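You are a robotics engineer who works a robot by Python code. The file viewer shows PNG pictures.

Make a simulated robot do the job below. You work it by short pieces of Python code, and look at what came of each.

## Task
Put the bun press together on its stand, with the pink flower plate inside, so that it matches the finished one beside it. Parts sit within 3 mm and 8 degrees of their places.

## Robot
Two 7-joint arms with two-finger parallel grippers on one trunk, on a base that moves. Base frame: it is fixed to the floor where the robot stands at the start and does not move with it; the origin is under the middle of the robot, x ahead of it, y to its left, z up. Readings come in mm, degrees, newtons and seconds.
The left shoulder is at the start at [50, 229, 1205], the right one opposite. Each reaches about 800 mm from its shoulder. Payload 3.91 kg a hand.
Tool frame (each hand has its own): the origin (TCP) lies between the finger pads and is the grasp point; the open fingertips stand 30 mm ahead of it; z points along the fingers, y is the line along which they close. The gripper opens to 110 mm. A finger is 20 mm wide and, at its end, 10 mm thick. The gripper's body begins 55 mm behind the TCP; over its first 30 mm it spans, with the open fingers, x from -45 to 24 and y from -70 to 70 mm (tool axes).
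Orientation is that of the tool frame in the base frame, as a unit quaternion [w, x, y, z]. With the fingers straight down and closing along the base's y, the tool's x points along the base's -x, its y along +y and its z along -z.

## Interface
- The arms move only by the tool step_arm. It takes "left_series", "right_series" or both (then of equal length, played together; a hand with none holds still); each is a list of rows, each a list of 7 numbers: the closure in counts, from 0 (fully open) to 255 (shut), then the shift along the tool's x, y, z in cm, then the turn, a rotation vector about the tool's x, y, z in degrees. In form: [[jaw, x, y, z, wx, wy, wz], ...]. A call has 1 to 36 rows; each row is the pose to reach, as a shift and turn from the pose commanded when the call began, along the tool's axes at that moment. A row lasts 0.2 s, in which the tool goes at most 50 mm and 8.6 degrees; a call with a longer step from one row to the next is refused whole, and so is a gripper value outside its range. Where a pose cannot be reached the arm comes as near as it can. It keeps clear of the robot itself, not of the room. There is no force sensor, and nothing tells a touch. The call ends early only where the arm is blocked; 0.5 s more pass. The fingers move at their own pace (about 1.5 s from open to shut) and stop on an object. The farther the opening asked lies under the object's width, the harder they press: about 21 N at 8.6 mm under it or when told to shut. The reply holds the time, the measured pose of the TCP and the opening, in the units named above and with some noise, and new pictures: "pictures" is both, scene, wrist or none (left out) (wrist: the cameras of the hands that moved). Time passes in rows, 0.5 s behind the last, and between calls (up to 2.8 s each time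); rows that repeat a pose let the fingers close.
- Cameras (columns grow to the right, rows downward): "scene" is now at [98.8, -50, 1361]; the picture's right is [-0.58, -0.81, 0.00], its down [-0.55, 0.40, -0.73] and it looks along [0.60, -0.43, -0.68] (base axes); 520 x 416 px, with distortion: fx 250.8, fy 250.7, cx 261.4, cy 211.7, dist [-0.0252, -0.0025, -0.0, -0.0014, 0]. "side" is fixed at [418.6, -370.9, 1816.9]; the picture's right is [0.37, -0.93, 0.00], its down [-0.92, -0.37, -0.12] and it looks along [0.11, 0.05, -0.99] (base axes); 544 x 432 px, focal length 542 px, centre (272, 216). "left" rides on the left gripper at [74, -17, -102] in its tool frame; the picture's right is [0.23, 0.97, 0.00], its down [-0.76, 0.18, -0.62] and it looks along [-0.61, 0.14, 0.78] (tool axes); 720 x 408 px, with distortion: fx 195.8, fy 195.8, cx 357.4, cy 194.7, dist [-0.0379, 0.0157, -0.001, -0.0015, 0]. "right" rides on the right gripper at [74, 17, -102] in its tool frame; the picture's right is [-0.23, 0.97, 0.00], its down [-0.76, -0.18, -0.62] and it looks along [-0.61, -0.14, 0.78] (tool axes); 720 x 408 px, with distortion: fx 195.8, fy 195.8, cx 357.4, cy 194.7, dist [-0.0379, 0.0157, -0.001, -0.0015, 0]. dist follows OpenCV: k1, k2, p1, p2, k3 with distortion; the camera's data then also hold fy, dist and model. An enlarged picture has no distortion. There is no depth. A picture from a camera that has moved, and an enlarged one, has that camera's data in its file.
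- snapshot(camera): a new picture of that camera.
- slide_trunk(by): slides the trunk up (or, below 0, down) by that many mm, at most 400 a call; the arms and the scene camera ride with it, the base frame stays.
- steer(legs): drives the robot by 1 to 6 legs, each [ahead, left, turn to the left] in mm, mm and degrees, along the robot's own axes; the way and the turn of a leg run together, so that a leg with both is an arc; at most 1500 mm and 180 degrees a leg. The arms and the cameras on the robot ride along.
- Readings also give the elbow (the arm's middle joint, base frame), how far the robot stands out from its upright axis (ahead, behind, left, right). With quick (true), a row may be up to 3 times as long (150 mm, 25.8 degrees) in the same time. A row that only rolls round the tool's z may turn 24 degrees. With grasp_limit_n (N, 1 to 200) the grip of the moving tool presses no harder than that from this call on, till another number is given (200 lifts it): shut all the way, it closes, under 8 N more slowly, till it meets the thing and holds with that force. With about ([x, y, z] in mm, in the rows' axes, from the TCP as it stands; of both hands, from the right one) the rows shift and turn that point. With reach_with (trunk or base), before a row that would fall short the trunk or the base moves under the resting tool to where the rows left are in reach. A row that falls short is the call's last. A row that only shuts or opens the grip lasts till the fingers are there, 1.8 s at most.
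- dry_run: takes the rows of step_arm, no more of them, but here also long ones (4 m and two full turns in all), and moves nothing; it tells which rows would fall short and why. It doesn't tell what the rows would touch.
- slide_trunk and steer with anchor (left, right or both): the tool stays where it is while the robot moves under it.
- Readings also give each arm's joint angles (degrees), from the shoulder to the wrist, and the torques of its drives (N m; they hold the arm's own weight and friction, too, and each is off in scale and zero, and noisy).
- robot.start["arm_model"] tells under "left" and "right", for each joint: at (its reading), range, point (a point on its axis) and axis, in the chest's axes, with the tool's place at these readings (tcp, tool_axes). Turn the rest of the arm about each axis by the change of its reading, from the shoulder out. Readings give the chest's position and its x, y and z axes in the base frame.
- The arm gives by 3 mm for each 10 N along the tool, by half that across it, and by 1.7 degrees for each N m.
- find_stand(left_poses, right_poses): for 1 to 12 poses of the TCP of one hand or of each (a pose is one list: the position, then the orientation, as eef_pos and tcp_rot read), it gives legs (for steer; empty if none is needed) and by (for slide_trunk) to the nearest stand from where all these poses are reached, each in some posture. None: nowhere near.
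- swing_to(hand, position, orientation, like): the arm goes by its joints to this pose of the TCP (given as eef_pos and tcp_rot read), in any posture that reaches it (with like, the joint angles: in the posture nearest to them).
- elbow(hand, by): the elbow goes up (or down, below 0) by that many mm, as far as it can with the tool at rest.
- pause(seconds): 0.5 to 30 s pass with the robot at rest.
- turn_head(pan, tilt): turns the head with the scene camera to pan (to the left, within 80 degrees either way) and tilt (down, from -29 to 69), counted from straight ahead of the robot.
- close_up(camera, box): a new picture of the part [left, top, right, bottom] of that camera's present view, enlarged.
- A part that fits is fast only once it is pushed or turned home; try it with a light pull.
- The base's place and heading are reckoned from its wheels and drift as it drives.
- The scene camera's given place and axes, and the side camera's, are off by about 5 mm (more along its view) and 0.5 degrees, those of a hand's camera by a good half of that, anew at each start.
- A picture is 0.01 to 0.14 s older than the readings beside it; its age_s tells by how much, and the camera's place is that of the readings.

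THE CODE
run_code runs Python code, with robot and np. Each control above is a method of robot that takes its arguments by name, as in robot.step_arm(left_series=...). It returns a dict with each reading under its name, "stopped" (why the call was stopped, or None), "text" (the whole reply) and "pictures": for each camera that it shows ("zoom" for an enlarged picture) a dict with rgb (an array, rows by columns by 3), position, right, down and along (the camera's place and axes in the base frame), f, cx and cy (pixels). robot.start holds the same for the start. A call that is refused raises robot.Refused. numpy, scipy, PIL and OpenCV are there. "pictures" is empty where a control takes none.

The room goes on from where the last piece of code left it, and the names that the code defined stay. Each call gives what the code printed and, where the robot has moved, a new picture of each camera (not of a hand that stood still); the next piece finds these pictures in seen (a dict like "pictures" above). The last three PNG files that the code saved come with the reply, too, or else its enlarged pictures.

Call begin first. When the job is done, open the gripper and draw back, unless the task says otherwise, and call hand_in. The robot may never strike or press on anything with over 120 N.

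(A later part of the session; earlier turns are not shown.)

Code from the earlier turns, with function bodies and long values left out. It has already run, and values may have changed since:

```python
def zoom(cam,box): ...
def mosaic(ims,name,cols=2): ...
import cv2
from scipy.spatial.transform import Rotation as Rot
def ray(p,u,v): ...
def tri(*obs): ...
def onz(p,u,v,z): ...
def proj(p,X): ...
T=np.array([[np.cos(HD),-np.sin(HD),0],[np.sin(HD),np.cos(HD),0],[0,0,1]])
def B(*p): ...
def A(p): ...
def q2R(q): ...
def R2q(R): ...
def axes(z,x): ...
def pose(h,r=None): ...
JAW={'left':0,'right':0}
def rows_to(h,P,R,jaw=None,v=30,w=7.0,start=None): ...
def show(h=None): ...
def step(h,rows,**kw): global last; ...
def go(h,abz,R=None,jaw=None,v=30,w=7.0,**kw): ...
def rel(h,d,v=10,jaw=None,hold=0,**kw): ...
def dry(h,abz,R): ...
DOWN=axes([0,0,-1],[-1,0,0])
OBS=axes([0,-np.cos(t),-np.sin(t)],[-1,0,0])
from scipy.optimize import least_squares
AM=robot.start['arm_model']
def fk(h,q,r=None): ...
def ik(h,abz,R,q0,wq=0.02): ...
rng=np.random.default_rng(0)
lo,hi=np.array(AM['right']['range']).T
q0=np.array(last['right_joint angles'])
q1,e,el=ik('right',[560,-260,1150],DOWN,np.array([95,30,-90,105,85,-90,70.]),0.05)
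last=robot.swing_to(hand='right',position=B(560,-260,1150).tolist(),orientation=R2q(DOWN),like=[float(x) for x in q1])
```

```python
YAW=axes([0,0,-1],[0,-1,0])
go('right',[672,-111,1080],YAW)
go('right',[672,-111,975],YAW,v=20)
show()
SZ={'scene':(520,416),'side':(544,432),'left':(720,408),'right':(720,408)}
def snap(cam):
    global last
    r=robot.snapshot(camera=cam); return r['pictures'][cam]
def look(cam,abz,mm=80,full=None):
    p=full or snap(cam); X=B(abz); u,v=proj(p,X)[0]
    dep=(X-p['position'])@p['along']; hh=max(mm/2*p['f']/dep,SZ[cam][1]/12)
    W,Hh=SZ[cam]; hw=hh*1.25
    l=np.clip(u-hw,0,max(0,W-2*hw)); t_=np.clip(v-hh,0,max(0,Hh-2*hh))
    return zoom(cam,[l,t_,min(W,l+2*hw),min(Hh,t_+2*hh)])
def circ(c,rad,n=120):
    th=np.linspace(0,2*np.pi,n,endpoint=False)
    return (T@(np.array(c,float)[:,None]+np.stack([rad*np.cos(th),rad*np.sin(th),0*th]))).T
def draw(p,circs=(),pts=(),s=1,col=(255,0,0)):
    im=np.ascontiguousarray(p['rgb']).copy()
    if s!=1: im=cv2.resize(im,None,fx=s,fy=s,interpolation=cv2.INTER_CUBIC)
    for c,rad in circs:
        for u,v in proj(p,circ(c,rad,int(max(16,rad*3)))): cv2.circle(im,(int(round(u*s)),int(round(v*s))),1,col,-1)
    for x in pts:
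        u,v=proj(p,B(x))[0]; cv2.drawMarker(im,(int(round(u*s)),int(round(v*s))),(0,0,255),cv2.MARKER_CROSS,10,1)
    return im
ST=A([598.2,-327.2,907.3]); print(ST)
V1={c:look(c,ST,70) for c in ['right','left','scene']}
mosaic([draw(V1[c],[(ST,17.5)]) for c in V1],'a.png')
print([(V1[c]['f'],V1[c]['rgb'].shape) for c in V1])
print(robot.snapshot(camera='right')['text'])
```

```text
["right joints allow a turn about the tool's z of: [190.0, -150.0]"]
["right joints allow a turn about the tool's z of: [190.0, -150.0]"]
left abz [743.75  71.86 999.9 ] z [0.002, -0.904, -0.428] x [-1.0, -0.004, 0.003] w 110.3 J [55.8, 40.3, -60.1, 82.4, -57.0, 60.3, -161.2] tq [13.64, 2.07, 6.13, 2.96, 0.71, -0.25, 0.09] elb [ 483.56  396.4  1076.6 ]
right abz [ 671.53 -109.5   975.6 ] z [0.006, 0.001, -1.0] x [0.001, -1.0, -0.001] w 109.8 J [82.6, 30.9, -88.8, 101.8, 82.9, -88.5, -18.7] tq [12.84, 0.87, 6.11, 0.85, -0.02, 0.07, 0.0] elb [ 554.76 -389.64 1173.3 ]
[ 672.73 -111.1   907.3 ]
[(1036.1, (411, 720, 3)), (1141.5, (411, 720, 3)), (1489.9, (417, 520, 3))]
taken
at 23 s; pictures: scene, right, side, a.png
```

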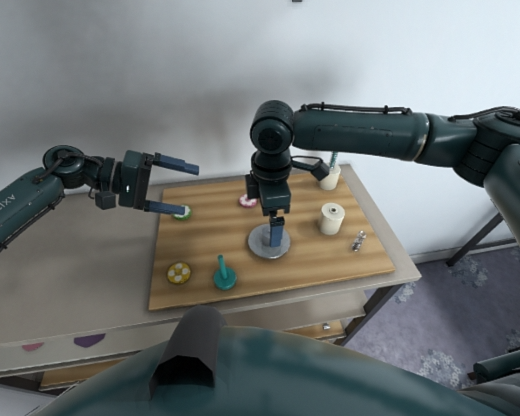

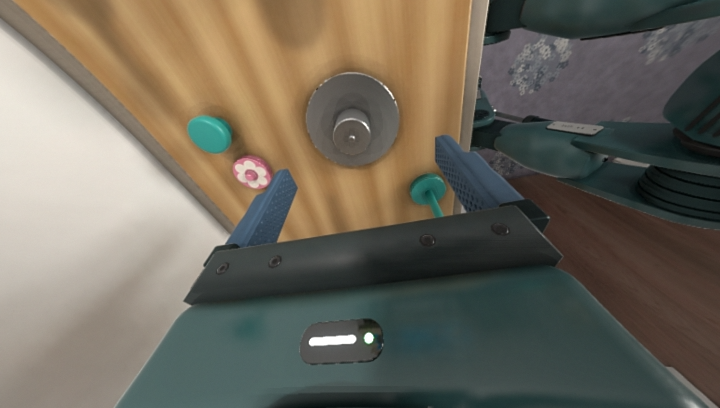

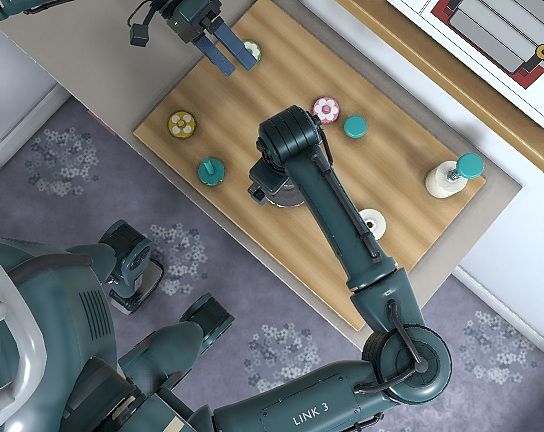

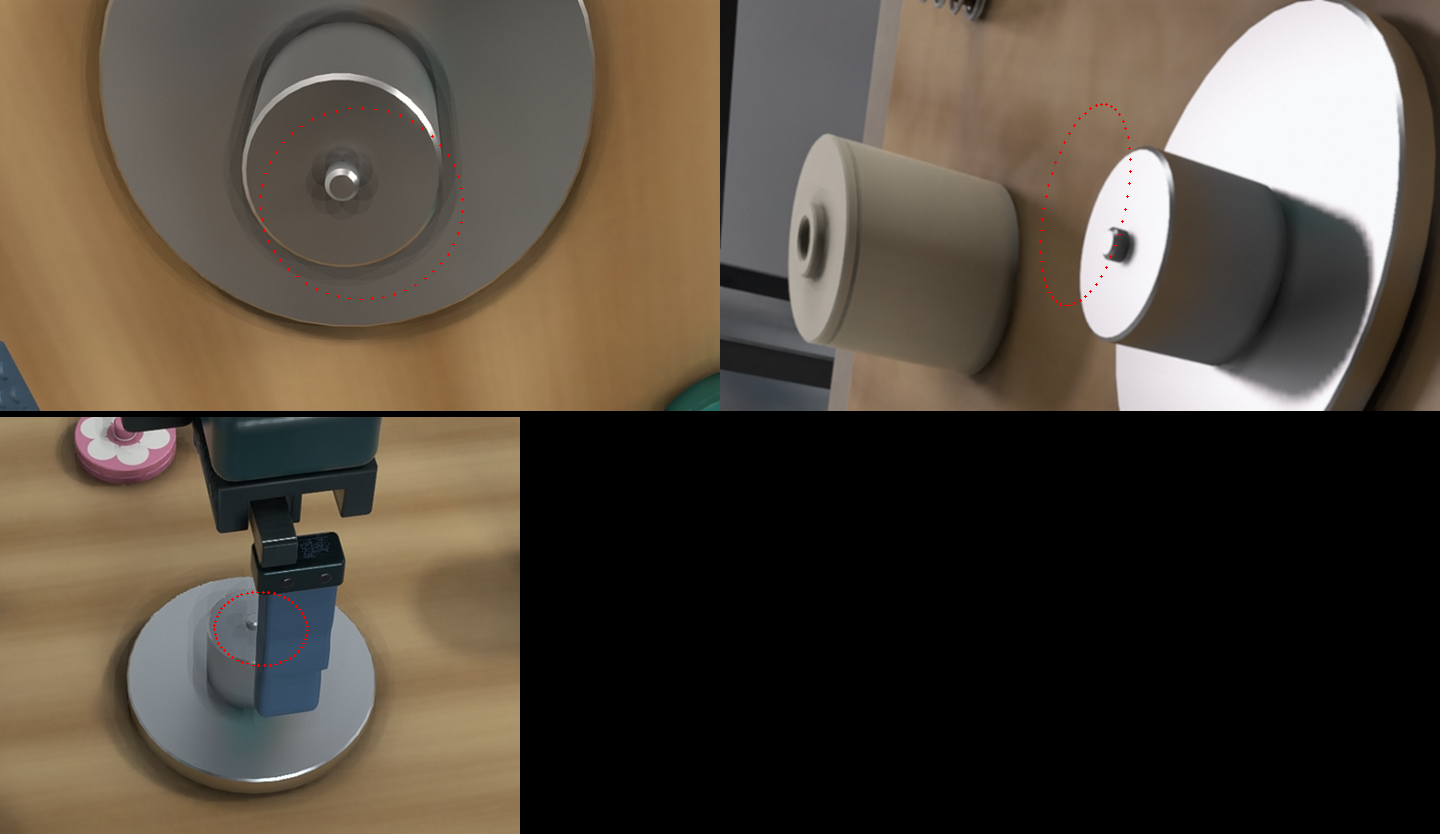

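```python
def RY(deg):  # fingers down, yawed about vertical from DOWN
    return Rot.from_euler('z',deg,degrees=True).as_matrix()@DOWN
print(np.round(RY(90)-YAW,3))
def reading():
    global last
    last=robot.pause(seconds=0.5); return last
CAL=[]
def calview():
    reading()
    p=look('right',[675,-113,906],40); CAL.append((p,pose('right')))
calview()
for abz,yaw in [([672,-111,950],90),([672,-111,950],0),([672,-111,990],0),([672,-111,950],170),([672,-111,1030],170),([642,-81,960],90),([702,-131,960],90)]:
    go('right',abz,RY(yaw),v=20); calview()
ims=[]
for p,_ in CAL:
    h,w=p['rgb'].shape[:2]; ims.append(p['rgb'][h//2-100:h//2+100,w//2-100:w//2+100].repeat(2,0).repeat(2,1))
mosaic(ims,'a.png',4); print([p['rgb'].shape for p,_ in CAL])
```

```text
[[-0.  0.  0.]
 [ 0.  0.  0.]
 [ 0.  0.  0.]]
["right joints allow a turn about the tool's z of: [190.0, -150.0]"]
["right joints allow a turn about the tool's z of: [100.0, -240.0]"]
["right joints allow a turn about the tool's z of: [100.0, -240.0]"]
["right joints allow a turn about the tool's z of: [270.0, -70.0]"]
["right joints allow a turn about the tool's z of: [270.0, -70.0]"]
["right joints allow a turn about the tool's z of: [190.0, -160.0]"]
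["right joints allow a turn about the tool's z of: [200.0, -140.0]"]
[(411, 720, 3), (411, 720, 3), (411, 720, 3), (411, 720, 3), (411, 720, 3), (411, 720, 3), (411, 720, 3), (411, 720, 3)]
at 42 s; pictures: scene, right, side, a.png
```

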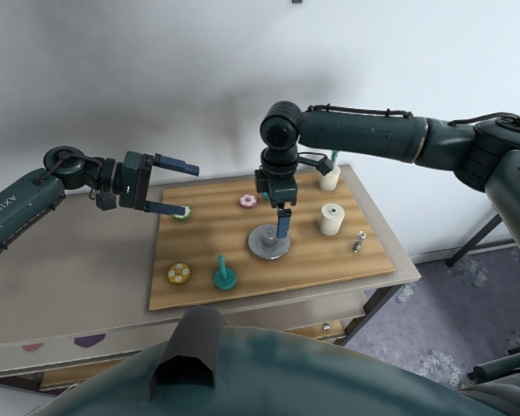

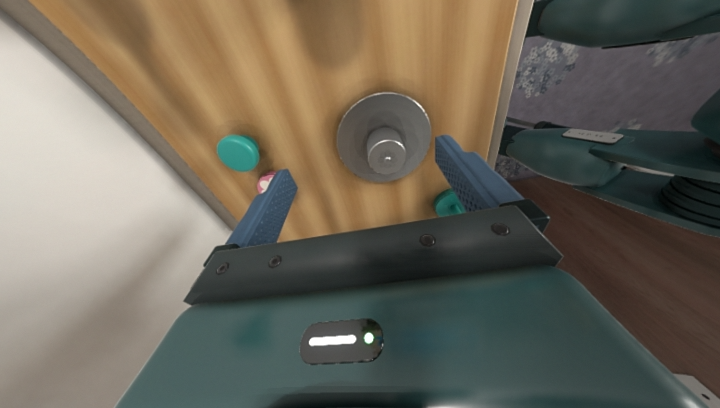

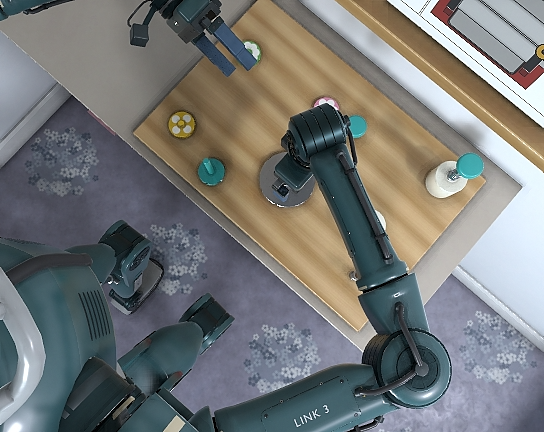

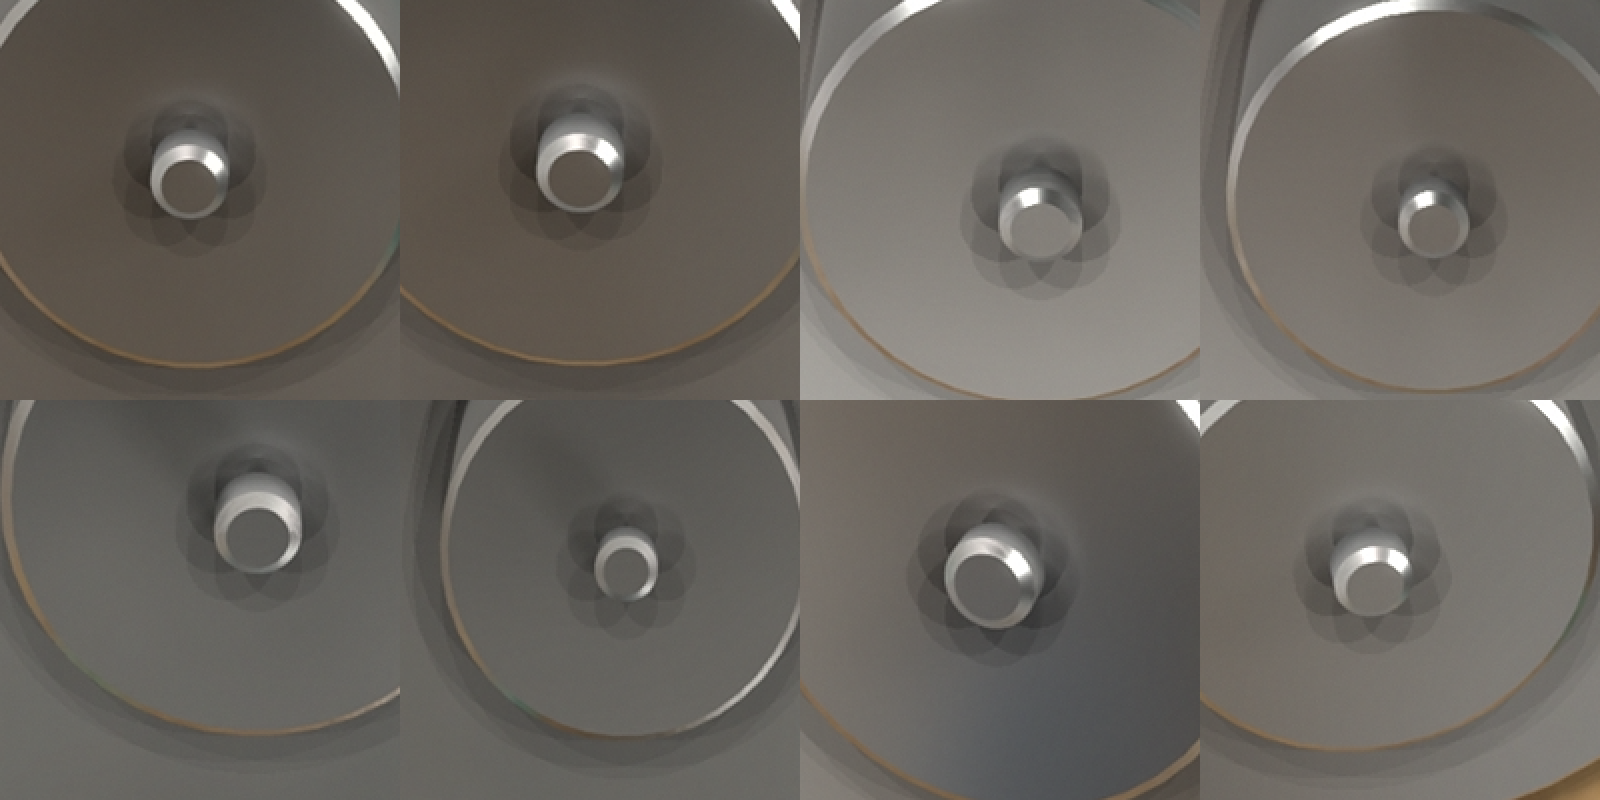

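```python
uv=[(189,186),(179,179),(240,230),(234,229),(257,137),(226,171),(186,186),(171,186)]
uv=[(260+x/2,105+y/2) for x,y in uv]
print('raw',A(tri(*[(p,*u) for (p,_),u in zip(CAL,uv)])[0]),tri(*[(p,*u) for (p,_),u in zip(CAL,uv)])[1])
def camR(p): return np.stack([p['right'],p['down'],p['along']],1)
def corr(p,x):
    Rc=camR(p); U,_,Vt=np.linalg.svd(Rc); Rc=U@Vt
    q=dict(p); q['position']=p['position']+Rc@x[:3]
    Rn=Rc@Rot.from_rotvec(np.radians(x[3:6])).as_matrix()
    q['right'],q['down'],q['along']=Rn.T
    return q
def res(x,full=False):
    out=[]
    for (p,_),u in zip(CAL,uv):
        q=corr(p,x); dep=(B(x[6:9])-q['position'])@q['along']
        out+=list((proj(q,B(x[6:9]))[0]-u)*dep/p['f']/0.25)
    return np.r_[out,x[:2]/2.5,x[2]/4,x[3:6]/0.3]
s=least_squares(res,np.r_[np.zeros(6),675,-113,906]); XC=s.x[:6]
print(s.x); print((s.fun[:16]*0.25).reshape(-1,2)); print(np.sqrt(np.diag(np.linalg.inv(s.jac.T@s.jac))))
for p,(P,R) in CAL: print(R.T@(p['position']-P),np.round(R.T@p['along'],4).tolist(), A(P))
```

```text
raw [ 677.07 -114.03  902.98] [1.37, 0.36, 3.32, 2.99, 4.06, 2.15, 0.55, 0.72]
[  -3.19    1.15    1.09    0.46    0.21   -0.12  678.61 -114.32  902.55]
[[-0.19  0.53]
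 [ 0.77 -0.29]
 [-0.46  0.25]
 [-0.23  0.77]
 [-1.3   0.17]
 [ 0.16 -0.78]
 [ 0.56 -0.16]
 [ 0.65 -0.49]]
[0.61 1.96 2.53 0.17 0.19 0.18 0.12 0.11 3.14]
[  74.83   18.12 -101.07] [-0.608, -0.1415, 0.7812] [ 671.6  -109.69  975.7 ]
[  73.17   16.99 -103.17] [-0.6074, -0.1418, 0.7816] [ 671.96 -112.53  947.8 ]
[  73.48   18.18 -102.61] [-0.6099, -0.1412, 0.7797] [ 671.69 -111.78  949.6 ]
[  73.73   17.14 -104.82] [-0.6064, -0.1416, 0.7824] [ 672.24 -110.31  989.4 ]
[  72.18   18.33 -102.56] [-0.6068, -0.1397, 0.7826] [ 672.87 -112.42  951.8 ]
[  70.91   16.64 -102.04] [-0.608, -0.1398, 0.7816] [ 671.83 -110.67 1031.5 ]
[  73.4    17.94 -102.91] [-0.6059, -0.1405, 0.783] [641.97 -80.76 958.4 ]
[  72.8    16.54 -103.34] [-0.6075, -0.1404, 0.7818] [ 700.27 -131.65  958.9 ]
at 42 s; pictures: none, as the robot has not moved
```

```python
p0=snap('right'); u,v=proj(p0,B(678,-114,903))[0]; box=[u-42,v-34,u+42,v+34]
ref=None
def gray(p): return cv2.cvtColor(p['rgb'],cv2.COLOR_RGB2GRAY).astype(np.float32)
for k in range(8):
    reading(); P,R=pose('right')
    z1=zoom('right',box); z2=zoom('right',box)
    if ref is None: ref=gray(z1)
    print(last['time_s'],A(P),A(z1['position']),A(z2['position']),R.T@(z1['position']-P),np.round(cv2.phaseCorrelate(ref,gray(z1))[0],1),np.round(cv2.phaseCorrelate(ref,gray(z2))[0],1),A(last['chest position']),last['right_tcp_rot'])
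```

```text
42.8 [ 700.23 -131.56  958.9 ] [ 683.31 -204.55 1062.1 ] [ 683.31 -204.55 1062.1 ] [  72.9    16.5  -103.34] [-0. -0.] [-0. -0.] [ 227.75  -19.21 1211.3 ] [0.001, -0.577, 0.817, 0.0]
43.3 [ 700.27 -131.65  958.9 ] [ 683.31 -204.55 1062.  ] [ 683.31 -204.55 1062.  ] [  72.8    16.54 -103.24] [0.1 0. ] [0.1 0. ] [ 227.75  -19.21 1211.3 ] [0.001, -0.577, 0.817, 0.0]
43.9 [ 700.27 -131.65  958.9 ] [ 683.31 -204.55 1062.1 ] [ 683.31 -204.55 1062.1 ] [  72.8    16.54 -103.34] [0.2 0.2] [0.2 0.1] [ 227.75  -19.21 1211.3 ] [0.001, -0.577, 0.817, 0.0]
44.4 [ 700.27 -131.65  958.9 ] [ 683.31 -204.55 1062.1 ] [ 683.31 -204.55 1062.1 ] [  72.8    16.54 -103.34] [0.2 0.3] [0.2 0.3] [ 227.75  -19.21 1211.3 ] [0.001, -0.577, 0.817, 0.0]
44.9 [ 700.27 -131.65  958.9 ] [ 683.31 -204.55 1062.1 ] [ 683.31 -204.55 1062.1 ] [  72.8    16.54 -103.34] [0.2 0.3] [0.2 0.3] [ 227.75  -19.21 1211.3 ] [0.001, -0.577, 0.817, 0.0]
45.4 [ 700.27 -131.65  958.9 ] [ 683.31 -204.55 1062.1 ] [ 683.31 -204.55 1062.1 ] [  72.8    16.54 -103.34] [0.2 0.2] [0.2 0.2] [ 227.75  -19.21 1211.3 ] [0.001, -0.577, 0.817, 0.0]
45.9 [ 700.27 -131.65  958.9 ] [ 683.31 -204.55 1062.1 ] [ 683.31 -204.55 1062.1 ] [  72.8    16.54 -103.34] [0.2 0.2] [0.2 0.2] [ 227.75  -19.21 1211.3 ] [0.001, -0.577, 0.817, 0.0]
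46.4 [ 700.27 -131.65  958.9 ] [ 683.31 -204.55 1062.1 ] [ 683.31 -204.55 1062.1 ] [  72.8    16.54 -103.34] [0.2 0.2] [0.2 0.2] [ 227.75  -19.21 1211.3 ] [0.001, -0.577, 0.817, 0.0]
at 46 s; pictures: scene, side, 098_zoom.png, 100_zoom.png, 101_zoom.png
```

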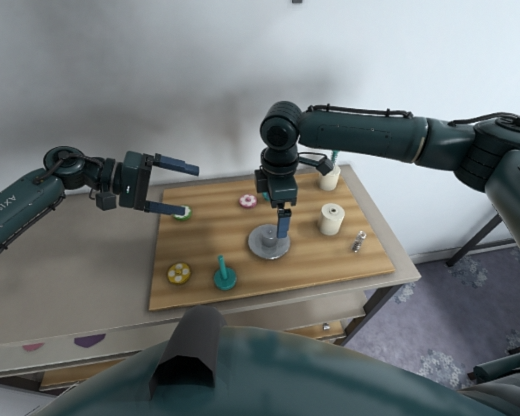

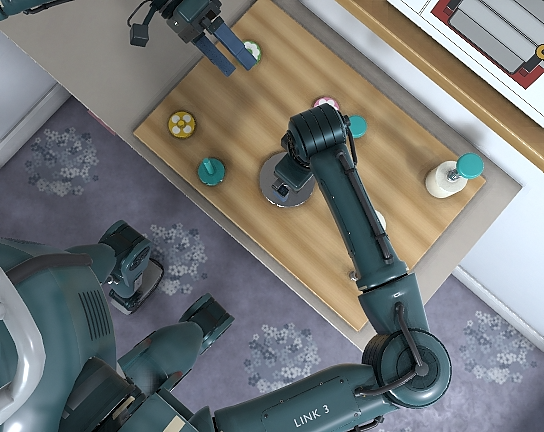

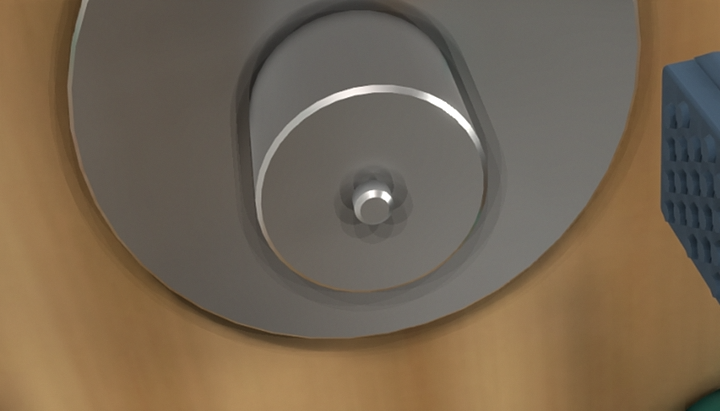

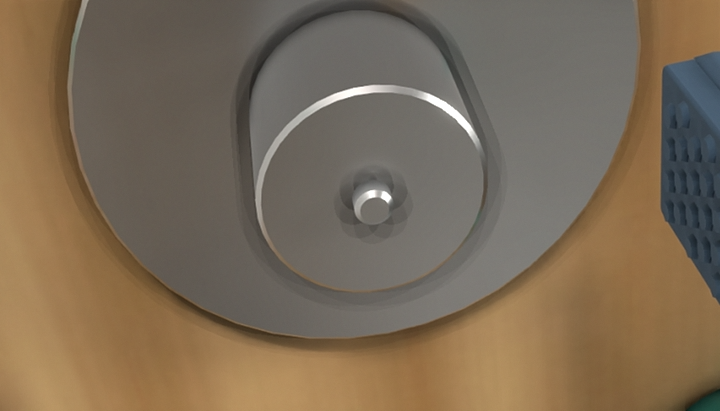

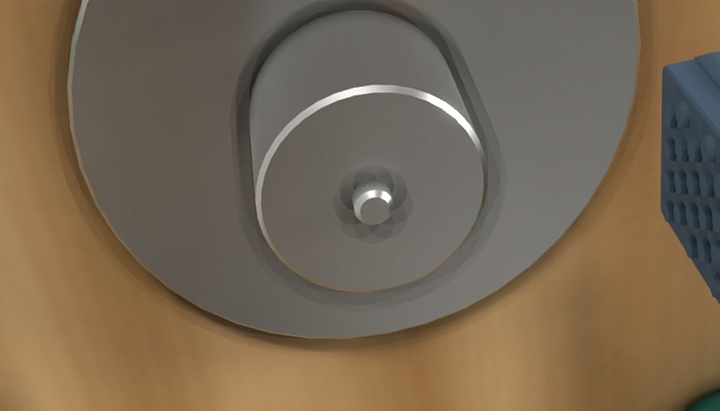

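```python
Rct=Rot.from_matrix([R.T@camR(p) for p,(P,R) in CAL]).mean().as_matrix()
pct=np.mean([R.T@(p['position']-P) for p,(P,R) in CAL],0); print(pct,Rct)
pct=np.array([74,17,-102.])
def via(p,PR,wt=1.0):
    P,R=PR; q=dict(p)
    q['position']=(P+R@pct)*wt+(1-wt)*p['position']
    Rn=Rot.from_matrix([R@Rct,camR(p)]).mean([wt,1-wt]).as_matrix()
    q['right'],q['down'],q['along']=Rn.T
    return q
for wt in [0,0.5,1]:
    def res(x):
        out=[]
        for (p,PR),u in zip(CAL,uv):
            q=corr(via(p,PR,wt),x); dep=(B(x[6:9])-q['position'])@q['along']
            out+=list((proj(q,B(x[6:9]))[0]-u)*dep/p['f']/0.6)
        return np.r_[out,x[:2]/2.5,x[2]/4,x[3:6]/0.3]
    s=least_squares(res,np.r_[np.zeros(6),675,-113,906])
    print(wt,s.x,np.std(s.fun[:16]*0.6),np.sqrt(np.diag(np.linalg.inv(s.jac.T@s.jac)))); print(s.fun[:16]*0.6)
```

```text
[  73.06   17.48 -102.82] [[-0.23 -0.76 -0.61]
 [ 0.97 -0.18 -0.14]
 [-0.   -0.62  0.78]]
0 [  -2.54    0.34    0.46    0.18   -0.01   -0.06  678.56 -114.36  902.56] 0.5999322679577858 [0.86 2.03 2.7  0.25 0.26 0.26 0.28 0.27 3.39]
[-0.17  0.51  0.73 -0.22 -0.57  0.27 -0.25  0.64 -1.35  0.32  0.27 -0.98
  0.58  0.06  0.61 -0.57]
0.5 [  -2.07    0.53    0.87    0.04   -0.08    0.01  678.7  -114.13  902.7 ] 0.3812058067560329 [0.85 2.03 2.7  0.25 0.26 0.26 0.28 0.27 3.39]
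[-0.16 -0.56  0.34  0.06  0.06  0.27 -0.2   0.53 -0.95  0.34  0.07 -0.31
  0.47 -0.15  0.27 -0.15]
1 [  -1.6     0.73    1.26   -0.1    -0.16    0.07  678.84 -113.89  902.88] 0.5303605879846357 [0.85 2.03 2.7  0.25 0.26 0.26 0.28 0.27 3.4 ]
[-0.16 -1.64 -0.05  0.34  0.68  0.27 -0.16  0.43 -0.55  0.37 -0.13  0.36
  0.35 -0.37 -0.08  0.27]
at 46 s; pictures: none, as the robot has not moved
```

```python
go('right',[700,-131,1000],YAW,v=20)
def toolcam(p,x=None):
    q=dict(p); q['position']=pct.copy(); q['right'],q['down'],q['along']=Rct.T
    return q if x is None else corr(q,x)
XC=np.array([-2.07,0.53,0.87,0.04,-0.08,0.01])
def grip(h,j,**kw): return step(h,[[int(j),0,0,0,0,0,0]],**kw)
FT=[]
full=snap('right')
def zt(Xt,hh=34):
    u,v=proj(toolcam(full,XC),Xt)[0]; return zoom('right',[u-hh*1.2,v-hh,u+hh*1.2,v+hh])
w=last['right_grip_width']
FT.append((zt([0,w/2,25]),w,1)); FT.append((zt([0,-w/2,25]),w,-1))
grip('right',232); reading(); w=last['right_grip_width']; print(w)
FT.append((zt([0,0,25]),w,0))
grip('right',128); reading(); w=last['right_grip_width']; print(w)
FT.append((zt([0,0,25],50),w,0))
ims=[]
for p,w,s in FT:
    im=p['rgb'].copy(); q=toolcam(p,XC)
    for sg in (1,-1):
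        for a_,b_ in [([10,sg*w/2,30],[-10,sg*w/2,30]),([10,sg*w/2,30],[10,sg*w/2,0]),([10,sg*w/2,30],[10,sg*(w/2+10),30]),([-10,sg*w/2,30],[-10,sg*w/2,0])]:
            for u,v in proj(q,np.linspace(a_,b_,12)): cv2.circle(im,(int(u),int(v)),1,(255,0,0),-1)
    ims.append(im)
mosaic(ims,'a.png')
```

```text
["right joints allow a turn about the tool's z of: [200.0, -140.0]"]
["right joints allow a turn about the tool's z of: [200.0, -140.0]"]
9.6
["right joints allow a turn about the tool's z of: [200.0, -140.0]"]
55.1
at 51 s; pictures: scene, right, side, a.png
```

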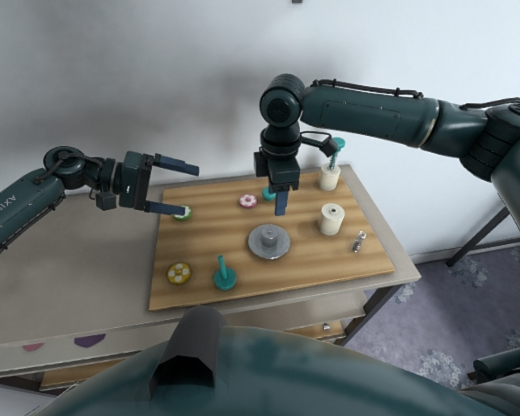

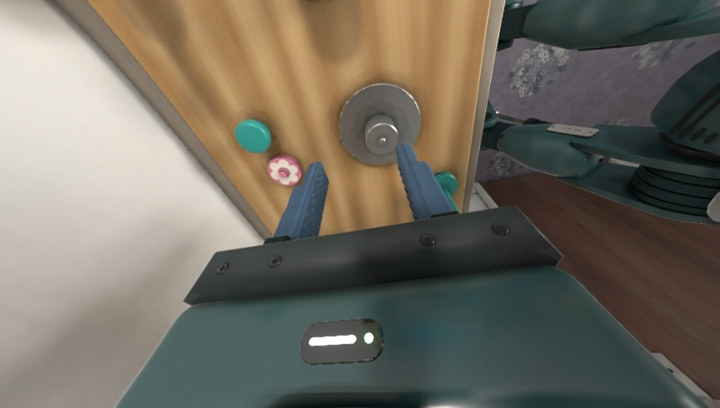

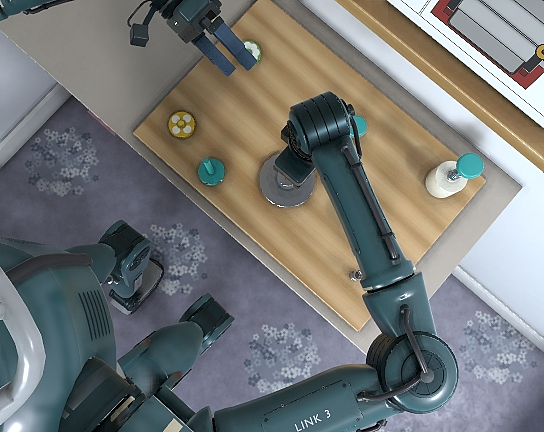

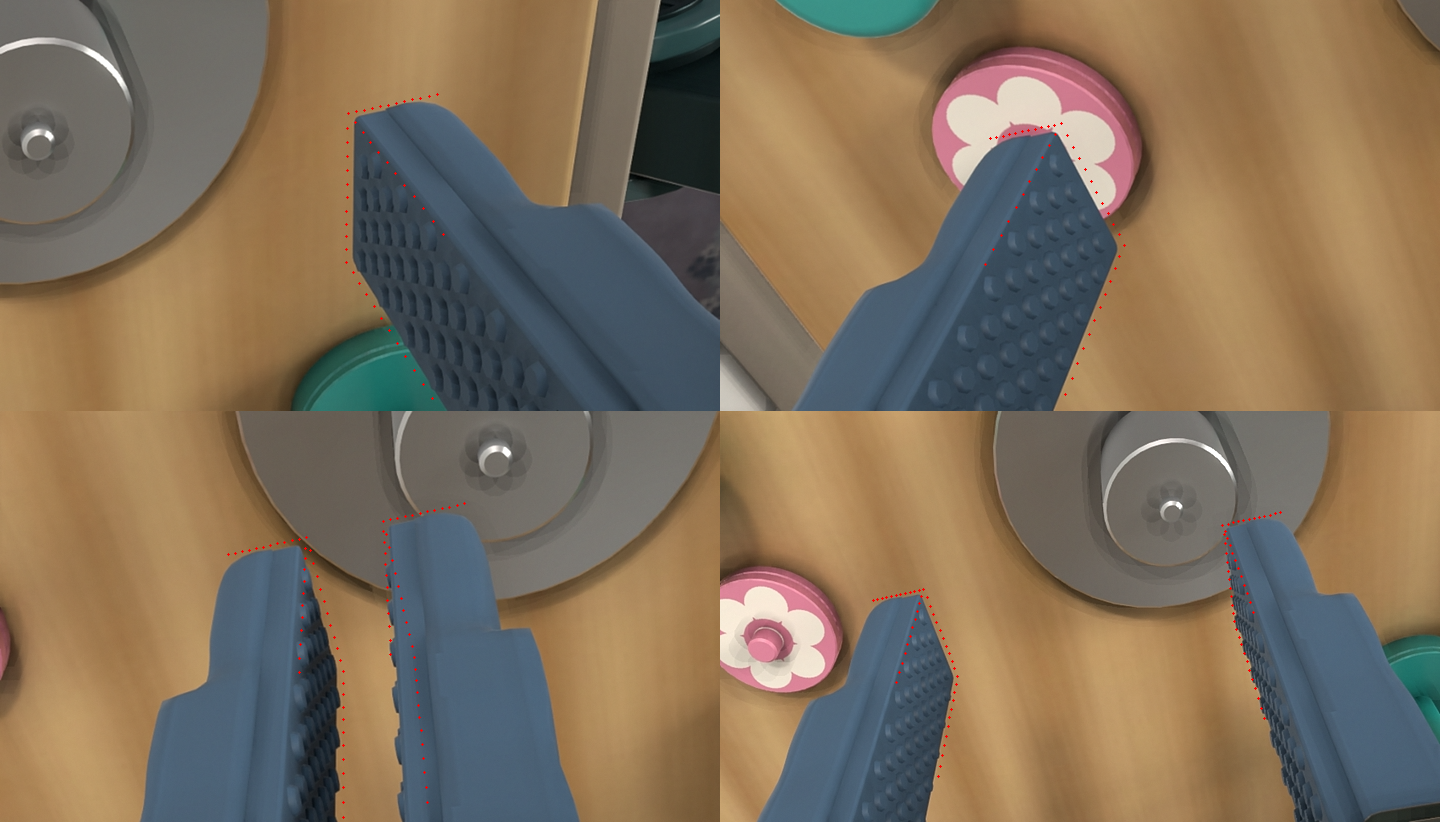

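```python
def rcam(p,PR=None): return corr(via(p,PR or pose('right'),0.5),XC)
def rlook(abz,mm=60): return rcam(look('right',abz,mm))
pk0=rcam(FT[3][0])
go('right',[820,-83,960],YAW,jaw=100,v=20); reading()
pk1=rlook([820,-83,870],70); show('right')
go('right',[820,-83,915],YAW,v=15); reading()
pk2=rlook([820,-83,870],70); pl=look('left',[820,-83,880],100); show('right')
mosaic([pk1,pk2,pl,look('scene',[820,-83,880],100)],'a.png')
```

```text
["right joints allow a turn about the tool's z of: [220.0, -120.0]"]
right abz [819.97 -83.48 960.3 ] z [-0.003, -0.0, -1.0] x [-0.006, -1.0, 0.0] w 67.1 J [82.0, 8.6, -86.1, 51.2, 82.3, -87.3, -46.9] tq [16.71, -0.61, 4.44, 0.67, -0.07, 0.02, -0.02] elb [ 587.25 -272.73 1170.9 ]
["right joints allow a turn about the tool's z of: [220.0, -120.0]"]
right abz [819.74 -80.7  914.2 ] z [0.0, -0.003, -1.0] x [0.003, -1.0, 0.003] w 67.1 J [79.6, 6.9, -91.4, 47.8, 83.9, -81.3, -48.2] tq [15.77, 0.22, 4.32, 0.52, -0.02, -0.01, 0.05] elb [ 586.87 -262.27 1154.2 ]
at 55 s; pictures: scene, right, side, a.png
```

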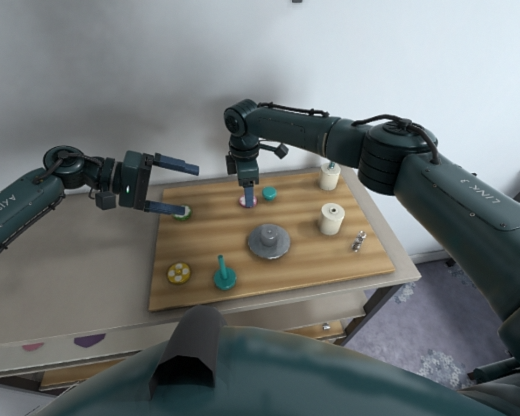

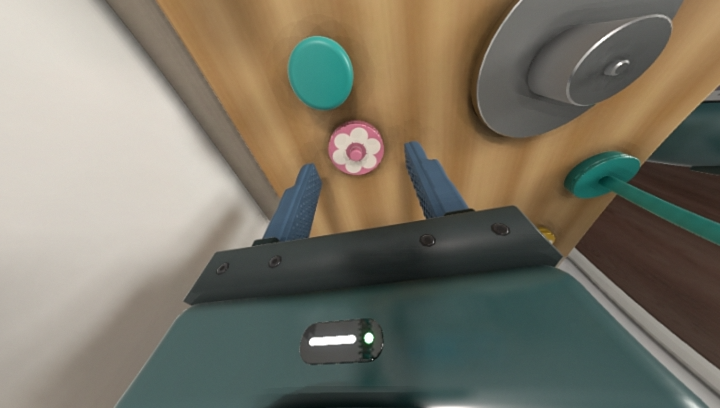

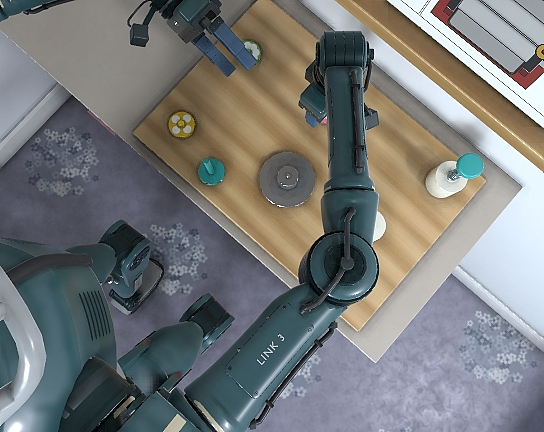

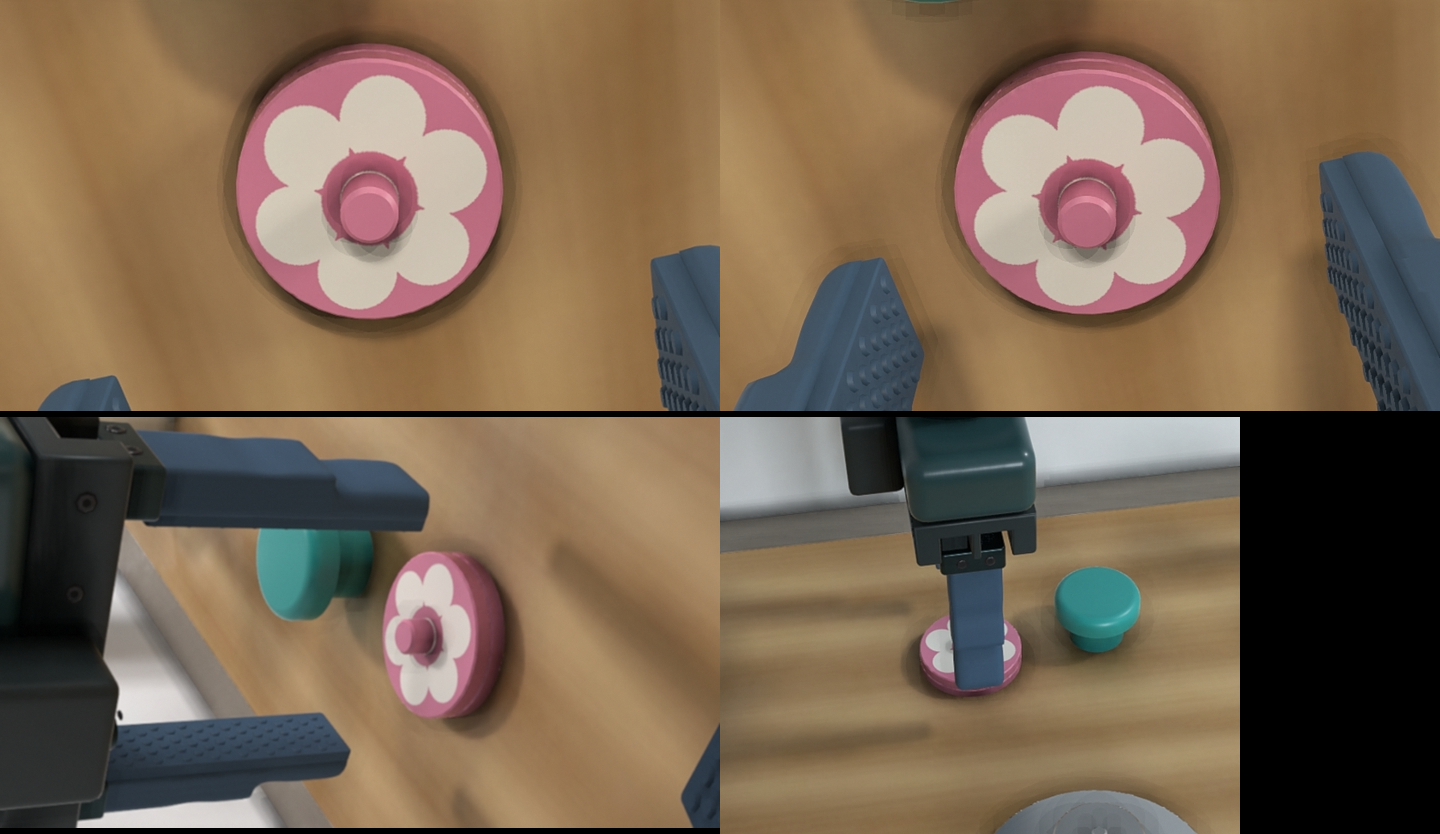

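```python
def triA(*o):
    X,e=tri(*o); return A(X),e
print('stub',triA((pk0,45,235),(pk1,369,217),(pk2,366,224)))
print('flower',triA((pk0,47,222),(pk1,369,197),(pk2,367,203)))
CMD={h:pose(h) for h in ['left','right']}
CMD['right']=((pose('right')[0]+pk2['position']*0+B(820,-82,915))/2,pose('right')[1])
def step(h,rows,**kw):
    global last
    last=robot.step_arm(**{h+'_series':rows},**kw); JAW[h]=rows[-1][0]
    P,R=CMD[h]; e=np.array(rows[-1][1:],float)
    CMD[h]=(P+R@e[:3]*10,R@Rot.from_rotvec(np.radians(e[3:])).as_matrix())
    extra=[l for l in last['text'].split('\n') if not any(l.startswith(s) for s in ['time_s','left_','right_','trunk travel','robot x','stands out','chest ','head pan','left joints allow','right joints allow'])]
    if extra: print(extra)
    if last['stopped']:
        print('STOPPED',last['stopped']); CMD[h]=pose(h); raise RuntimeError('stopped')
    return last
def go(h,abz,R=None,jaw=None,v=30,w=7.0,hold=0,**kw):
    R=CMD[h][1] if R is None else R
    rows=rows_to(h,B(abz),R,jaw,v,w,start=CMD[h]); rows+=[rows[-1]]*hold
    assert len(rows)<=36,len(rows)
    return step(h,rows,**kw)
def rel(h,d,v=10,**kw): return go(h,A(CMD[h][0])+np.array(d,float),v=v,**kw)
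def st(h='right'):
    P,R=pose(h); Pc,Rc=CMD[h]
    print(h,'cmd',A(Pc),'meas-cmd',A(P-Pc),'rot',T.T@np.degrees(Rot.from_matrix(R@Rc.T).as_rotvec()),'w',last[h+'_grip_width'],'tq',last[h+'_joint torques'])
X=triA((pk0,47,222),(pk1,369,197),(pk2,367,203))[0]
mosaic([draw(p,[(X,23),(X-[0,0,12],23)]) for p in [pk1,pk2]],'a.png')
```

```text
stub (array([822.74, -80.91, 868.1 ]), [0.62, 0.38, 0.97])
flower (array([822.29, -82.83, 863.51]), [1.02, 0.24, 1.19])
at 55 s; pictures: a.png
```

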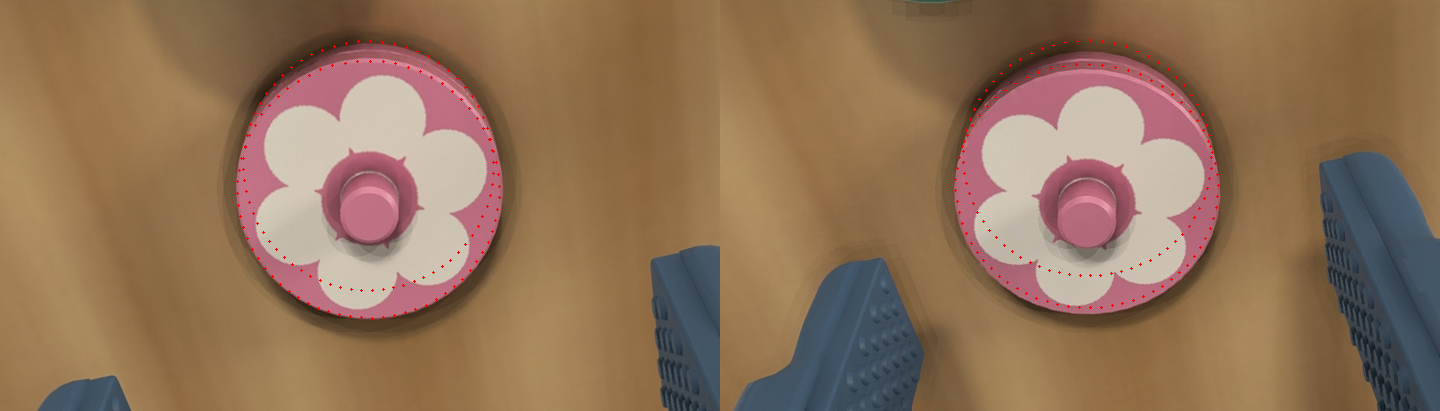

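```python
go('right',[822,-82,902],YAW,jaw=110,v=8,hold=2); st()
pk3=rlook([822,-82,866],60); pl=look('left',[822,-82,870],60)
def up(p):  # left picture turned upright
    return np.ascontiguousarray(np.rot90(p['rgb'] if isinstance(p,dict) else p,-1))
print('pin via left',A(onz(V1['left'],388,243,902.7)))
mosaic([pk3,pl],'a.png')
```

```text
right cmd [822. -82. 902.] meas-cmd [ 0.58 -0.14  0.1 ] rot [-0.25  0.04  0.02] w 62.8 tq [16.1, -0.63, 4.25, 0.23, 0.0, -0.02, 0.04]
pin via left [ 677.14 -104.76  902.7 ]
at 56 s; pictures: scene, right, side, a.png
```

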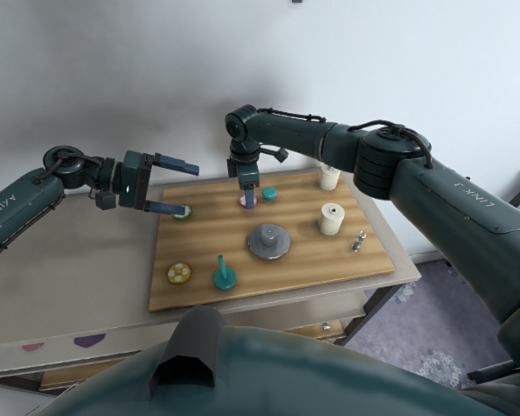

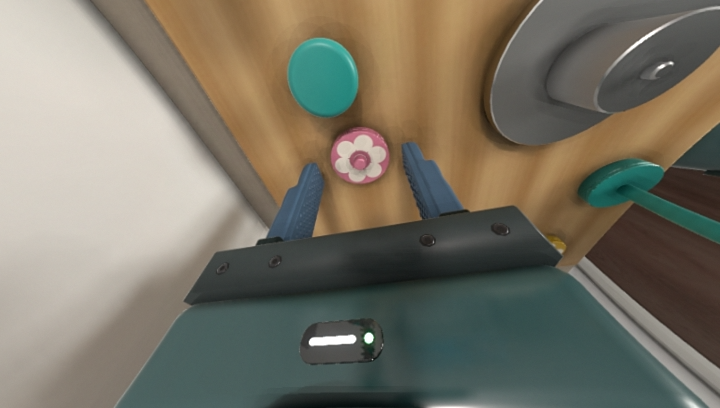

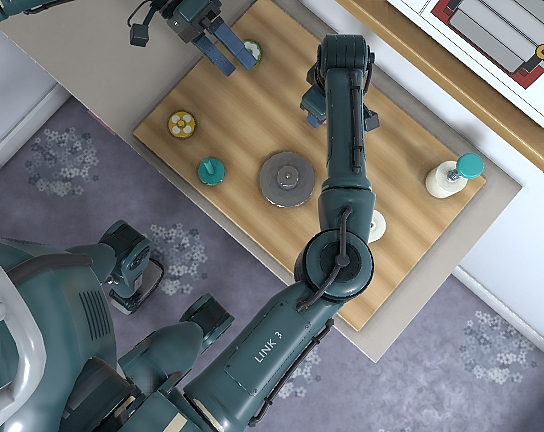

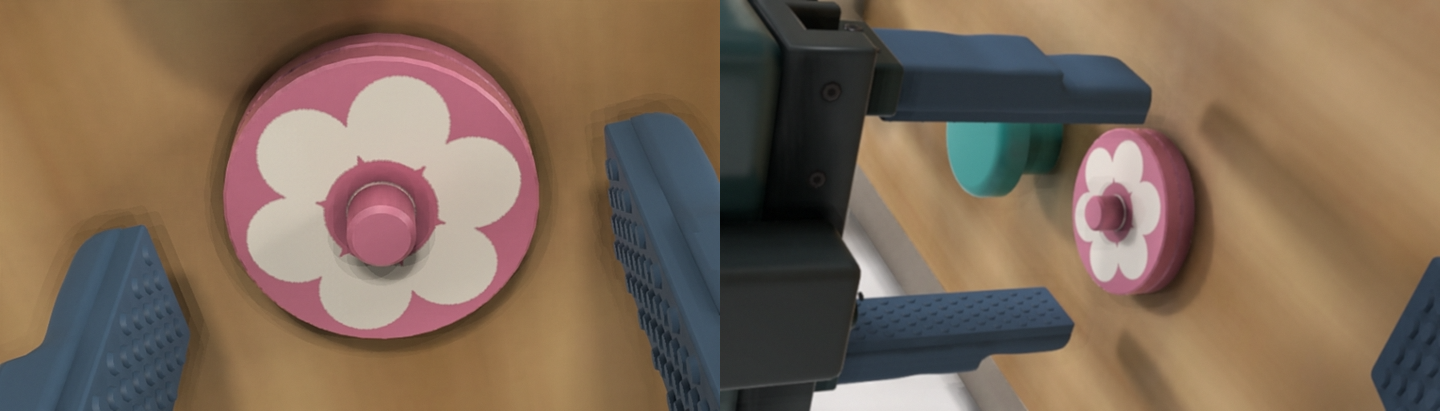

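```python
P=A(CMD['right'][0])+[0.3,0,0]
fp=[(P+[32,-9.5,-29.5],(327,288)),(P+[32,9.5,-29.5],(354,323)),(P+[-32,9.5,-29.5],(426,121))]
for X,u in fp: print(proj(pl,B(X))[0],u)
s=least_squares(lambda x:np.r_[np.concatenate([(proj(corr(pl,x),B(X))[0]-u)/2 for X,u in fp]),x[:3]/2.5,x[3:]/0.3],np.zeros(6)); XL=s.x; print(XL,s.fun)
plc=corr(pl,XL)
print('stub',triA((pk3,381,238),(plc,374,213)))
print('flower',triA((pk3,381,208),(plc,398,212)))
print('pin',triA((corr(V1['left'],XL),388,243),*[(rcam(p,PR),*u) for (p,PR),u in zip(CAL,uv)][:2]))
X=triA((pk3,381,238),(plc,374,213))[0]
for dz in [8]:
    mosaic([draw(p,[(X,4),(X-[0,0,dz],22),(X-[0,0,dz+12],22)],s=2) for p in [pk3,plc]],'a.png',1)
```

```text
[310.61 287.05] (327, 288)
[339.3  323.94] (354, 323)
[406.67 126.59] (426, 121)
[-3.04  0.53  2.58  0.06 -0.25 -0.03] [-0.41 -1.18  0.72 -0.14 -0.54  1.18 -1.21  0.21  1.03  0.21 -0.83 -0.11]
stub (array([822.48, -80.99, 872.28]), [0.07, 0.07])
flower (array([822.42, -81.26, 863.94]), [0.04, 0.04])
pin (array([ 679.3 , -113.52,  901.9 ]), [0.69, 0.62, 0.35])
at 56 s; pictures: a.png
```

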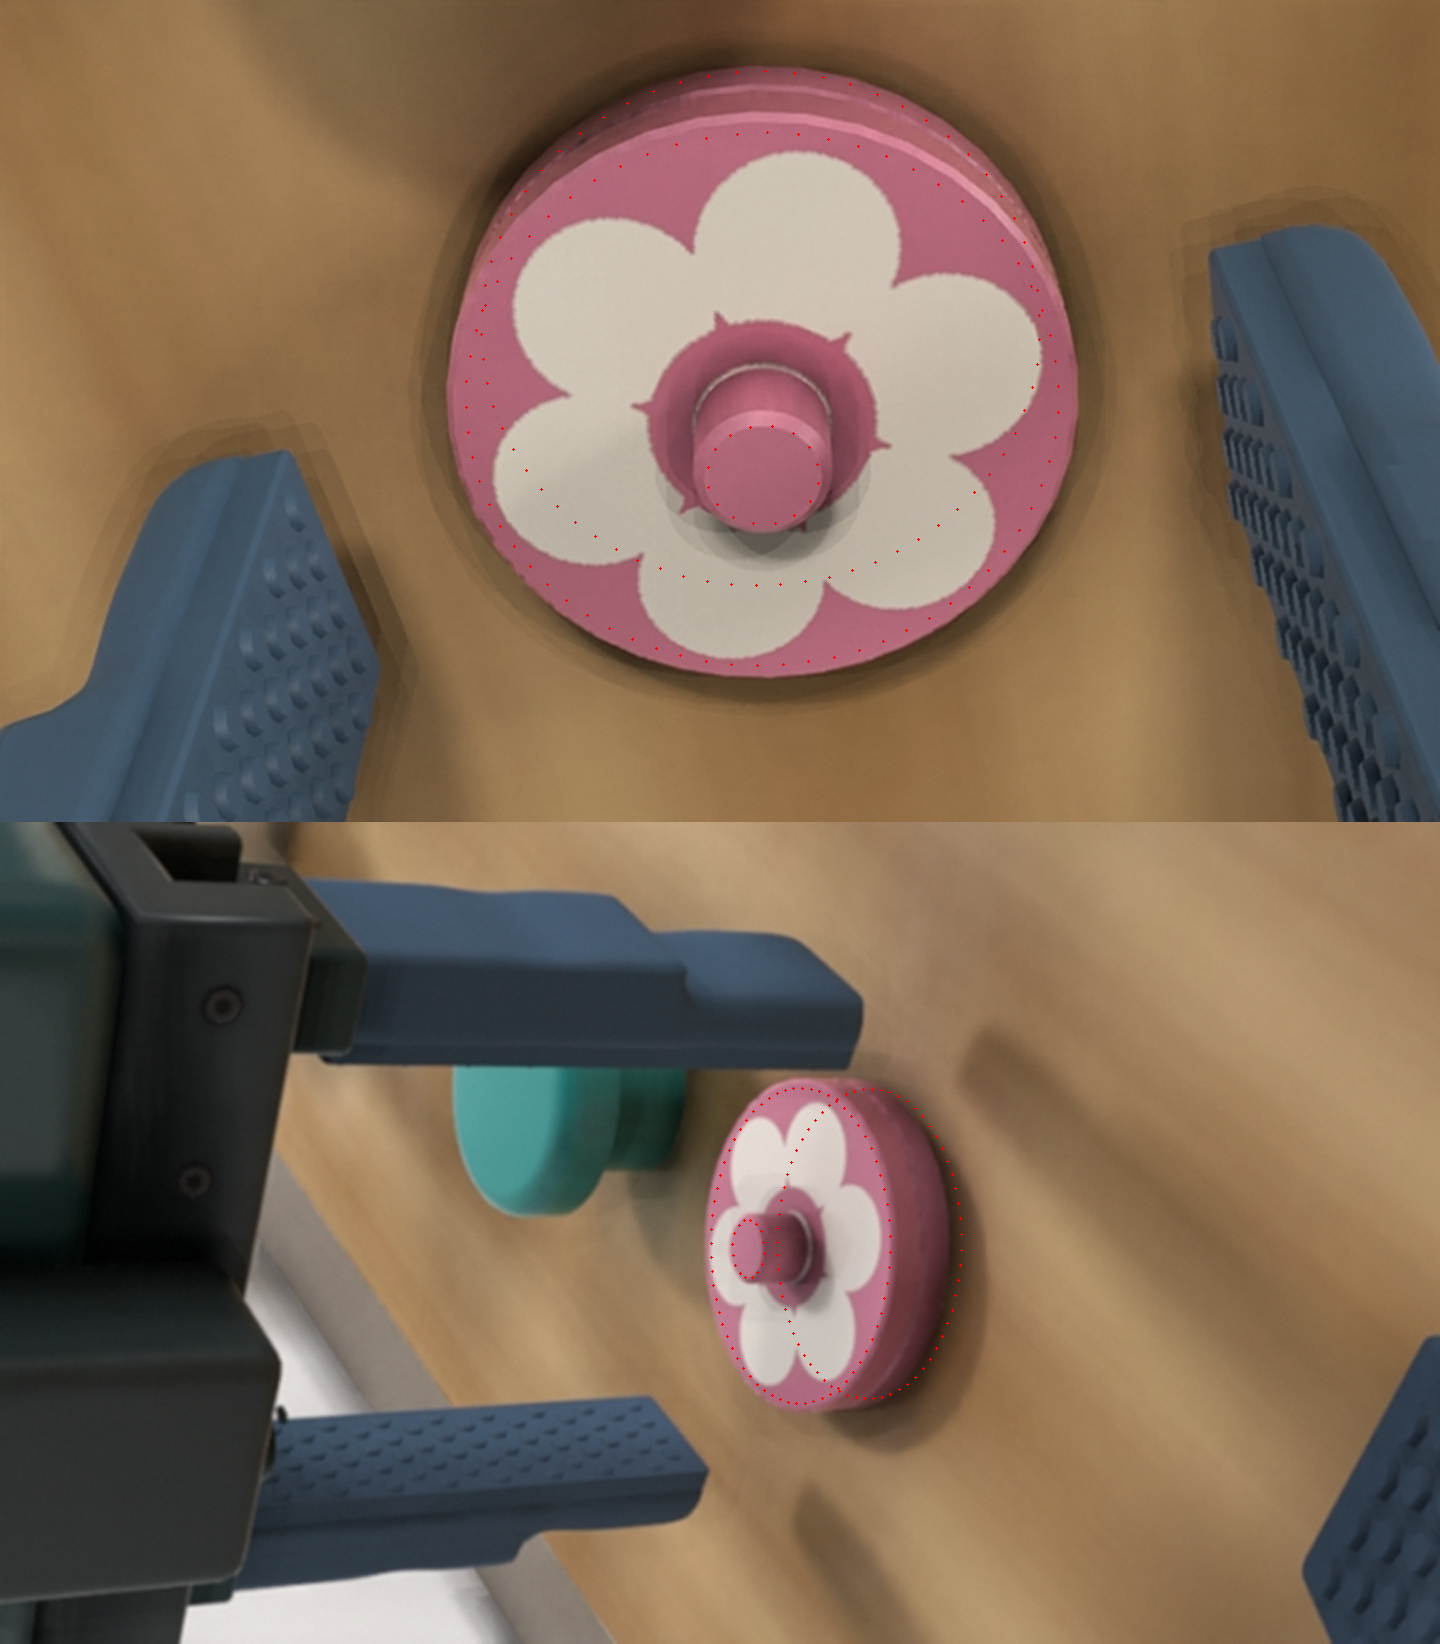

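```python
go('right',[822.1,-81.1,886.3],v=5,hold=2); st()
a1=look('left',[822,-82,870],60)
grip('right',180); reading(); st()
g1=rlook([822,-82,866],60); a2=look('left',[822,-82,870],60)
rel('right',[0,0,20],v=5,hold=1); st()
g2=rlook([822,-82,886],60); a3=look('left',[822,-82,880],60)
mosaic([a1,a2,g1,g2,a3],'a.png')
```

```text
right cmd [822.1 -81.1 886.3] meas-cmd [-0.48 -0.42  1.  ] rot [-0.19  0.13  0.18] w 62.8 tq [16.49, -0.17, 3.61, 0.81, 0.05, -0.03, 0.06]
right cmd [822.1 -81.1 886.3] meas-cmd [ 0.59 -0.16  0.1 ] rot [-0.19  0.13  0.18] w 45.8 tq [16.24, 0.42, 3.79, 0.7, -0.05, 0.01, 0.01]
right cmd [822.1 -81.1 906.3] meas-cmd [-0.43 -1.78  0.5 ] rot [-0.19  0.13  0.18] w 45.8 tq [16.44, 0.14, 4.02, 0.75, -0.02, 0.02, 0.05]
at 60 s; pictures: scene, right, side, a.png
```

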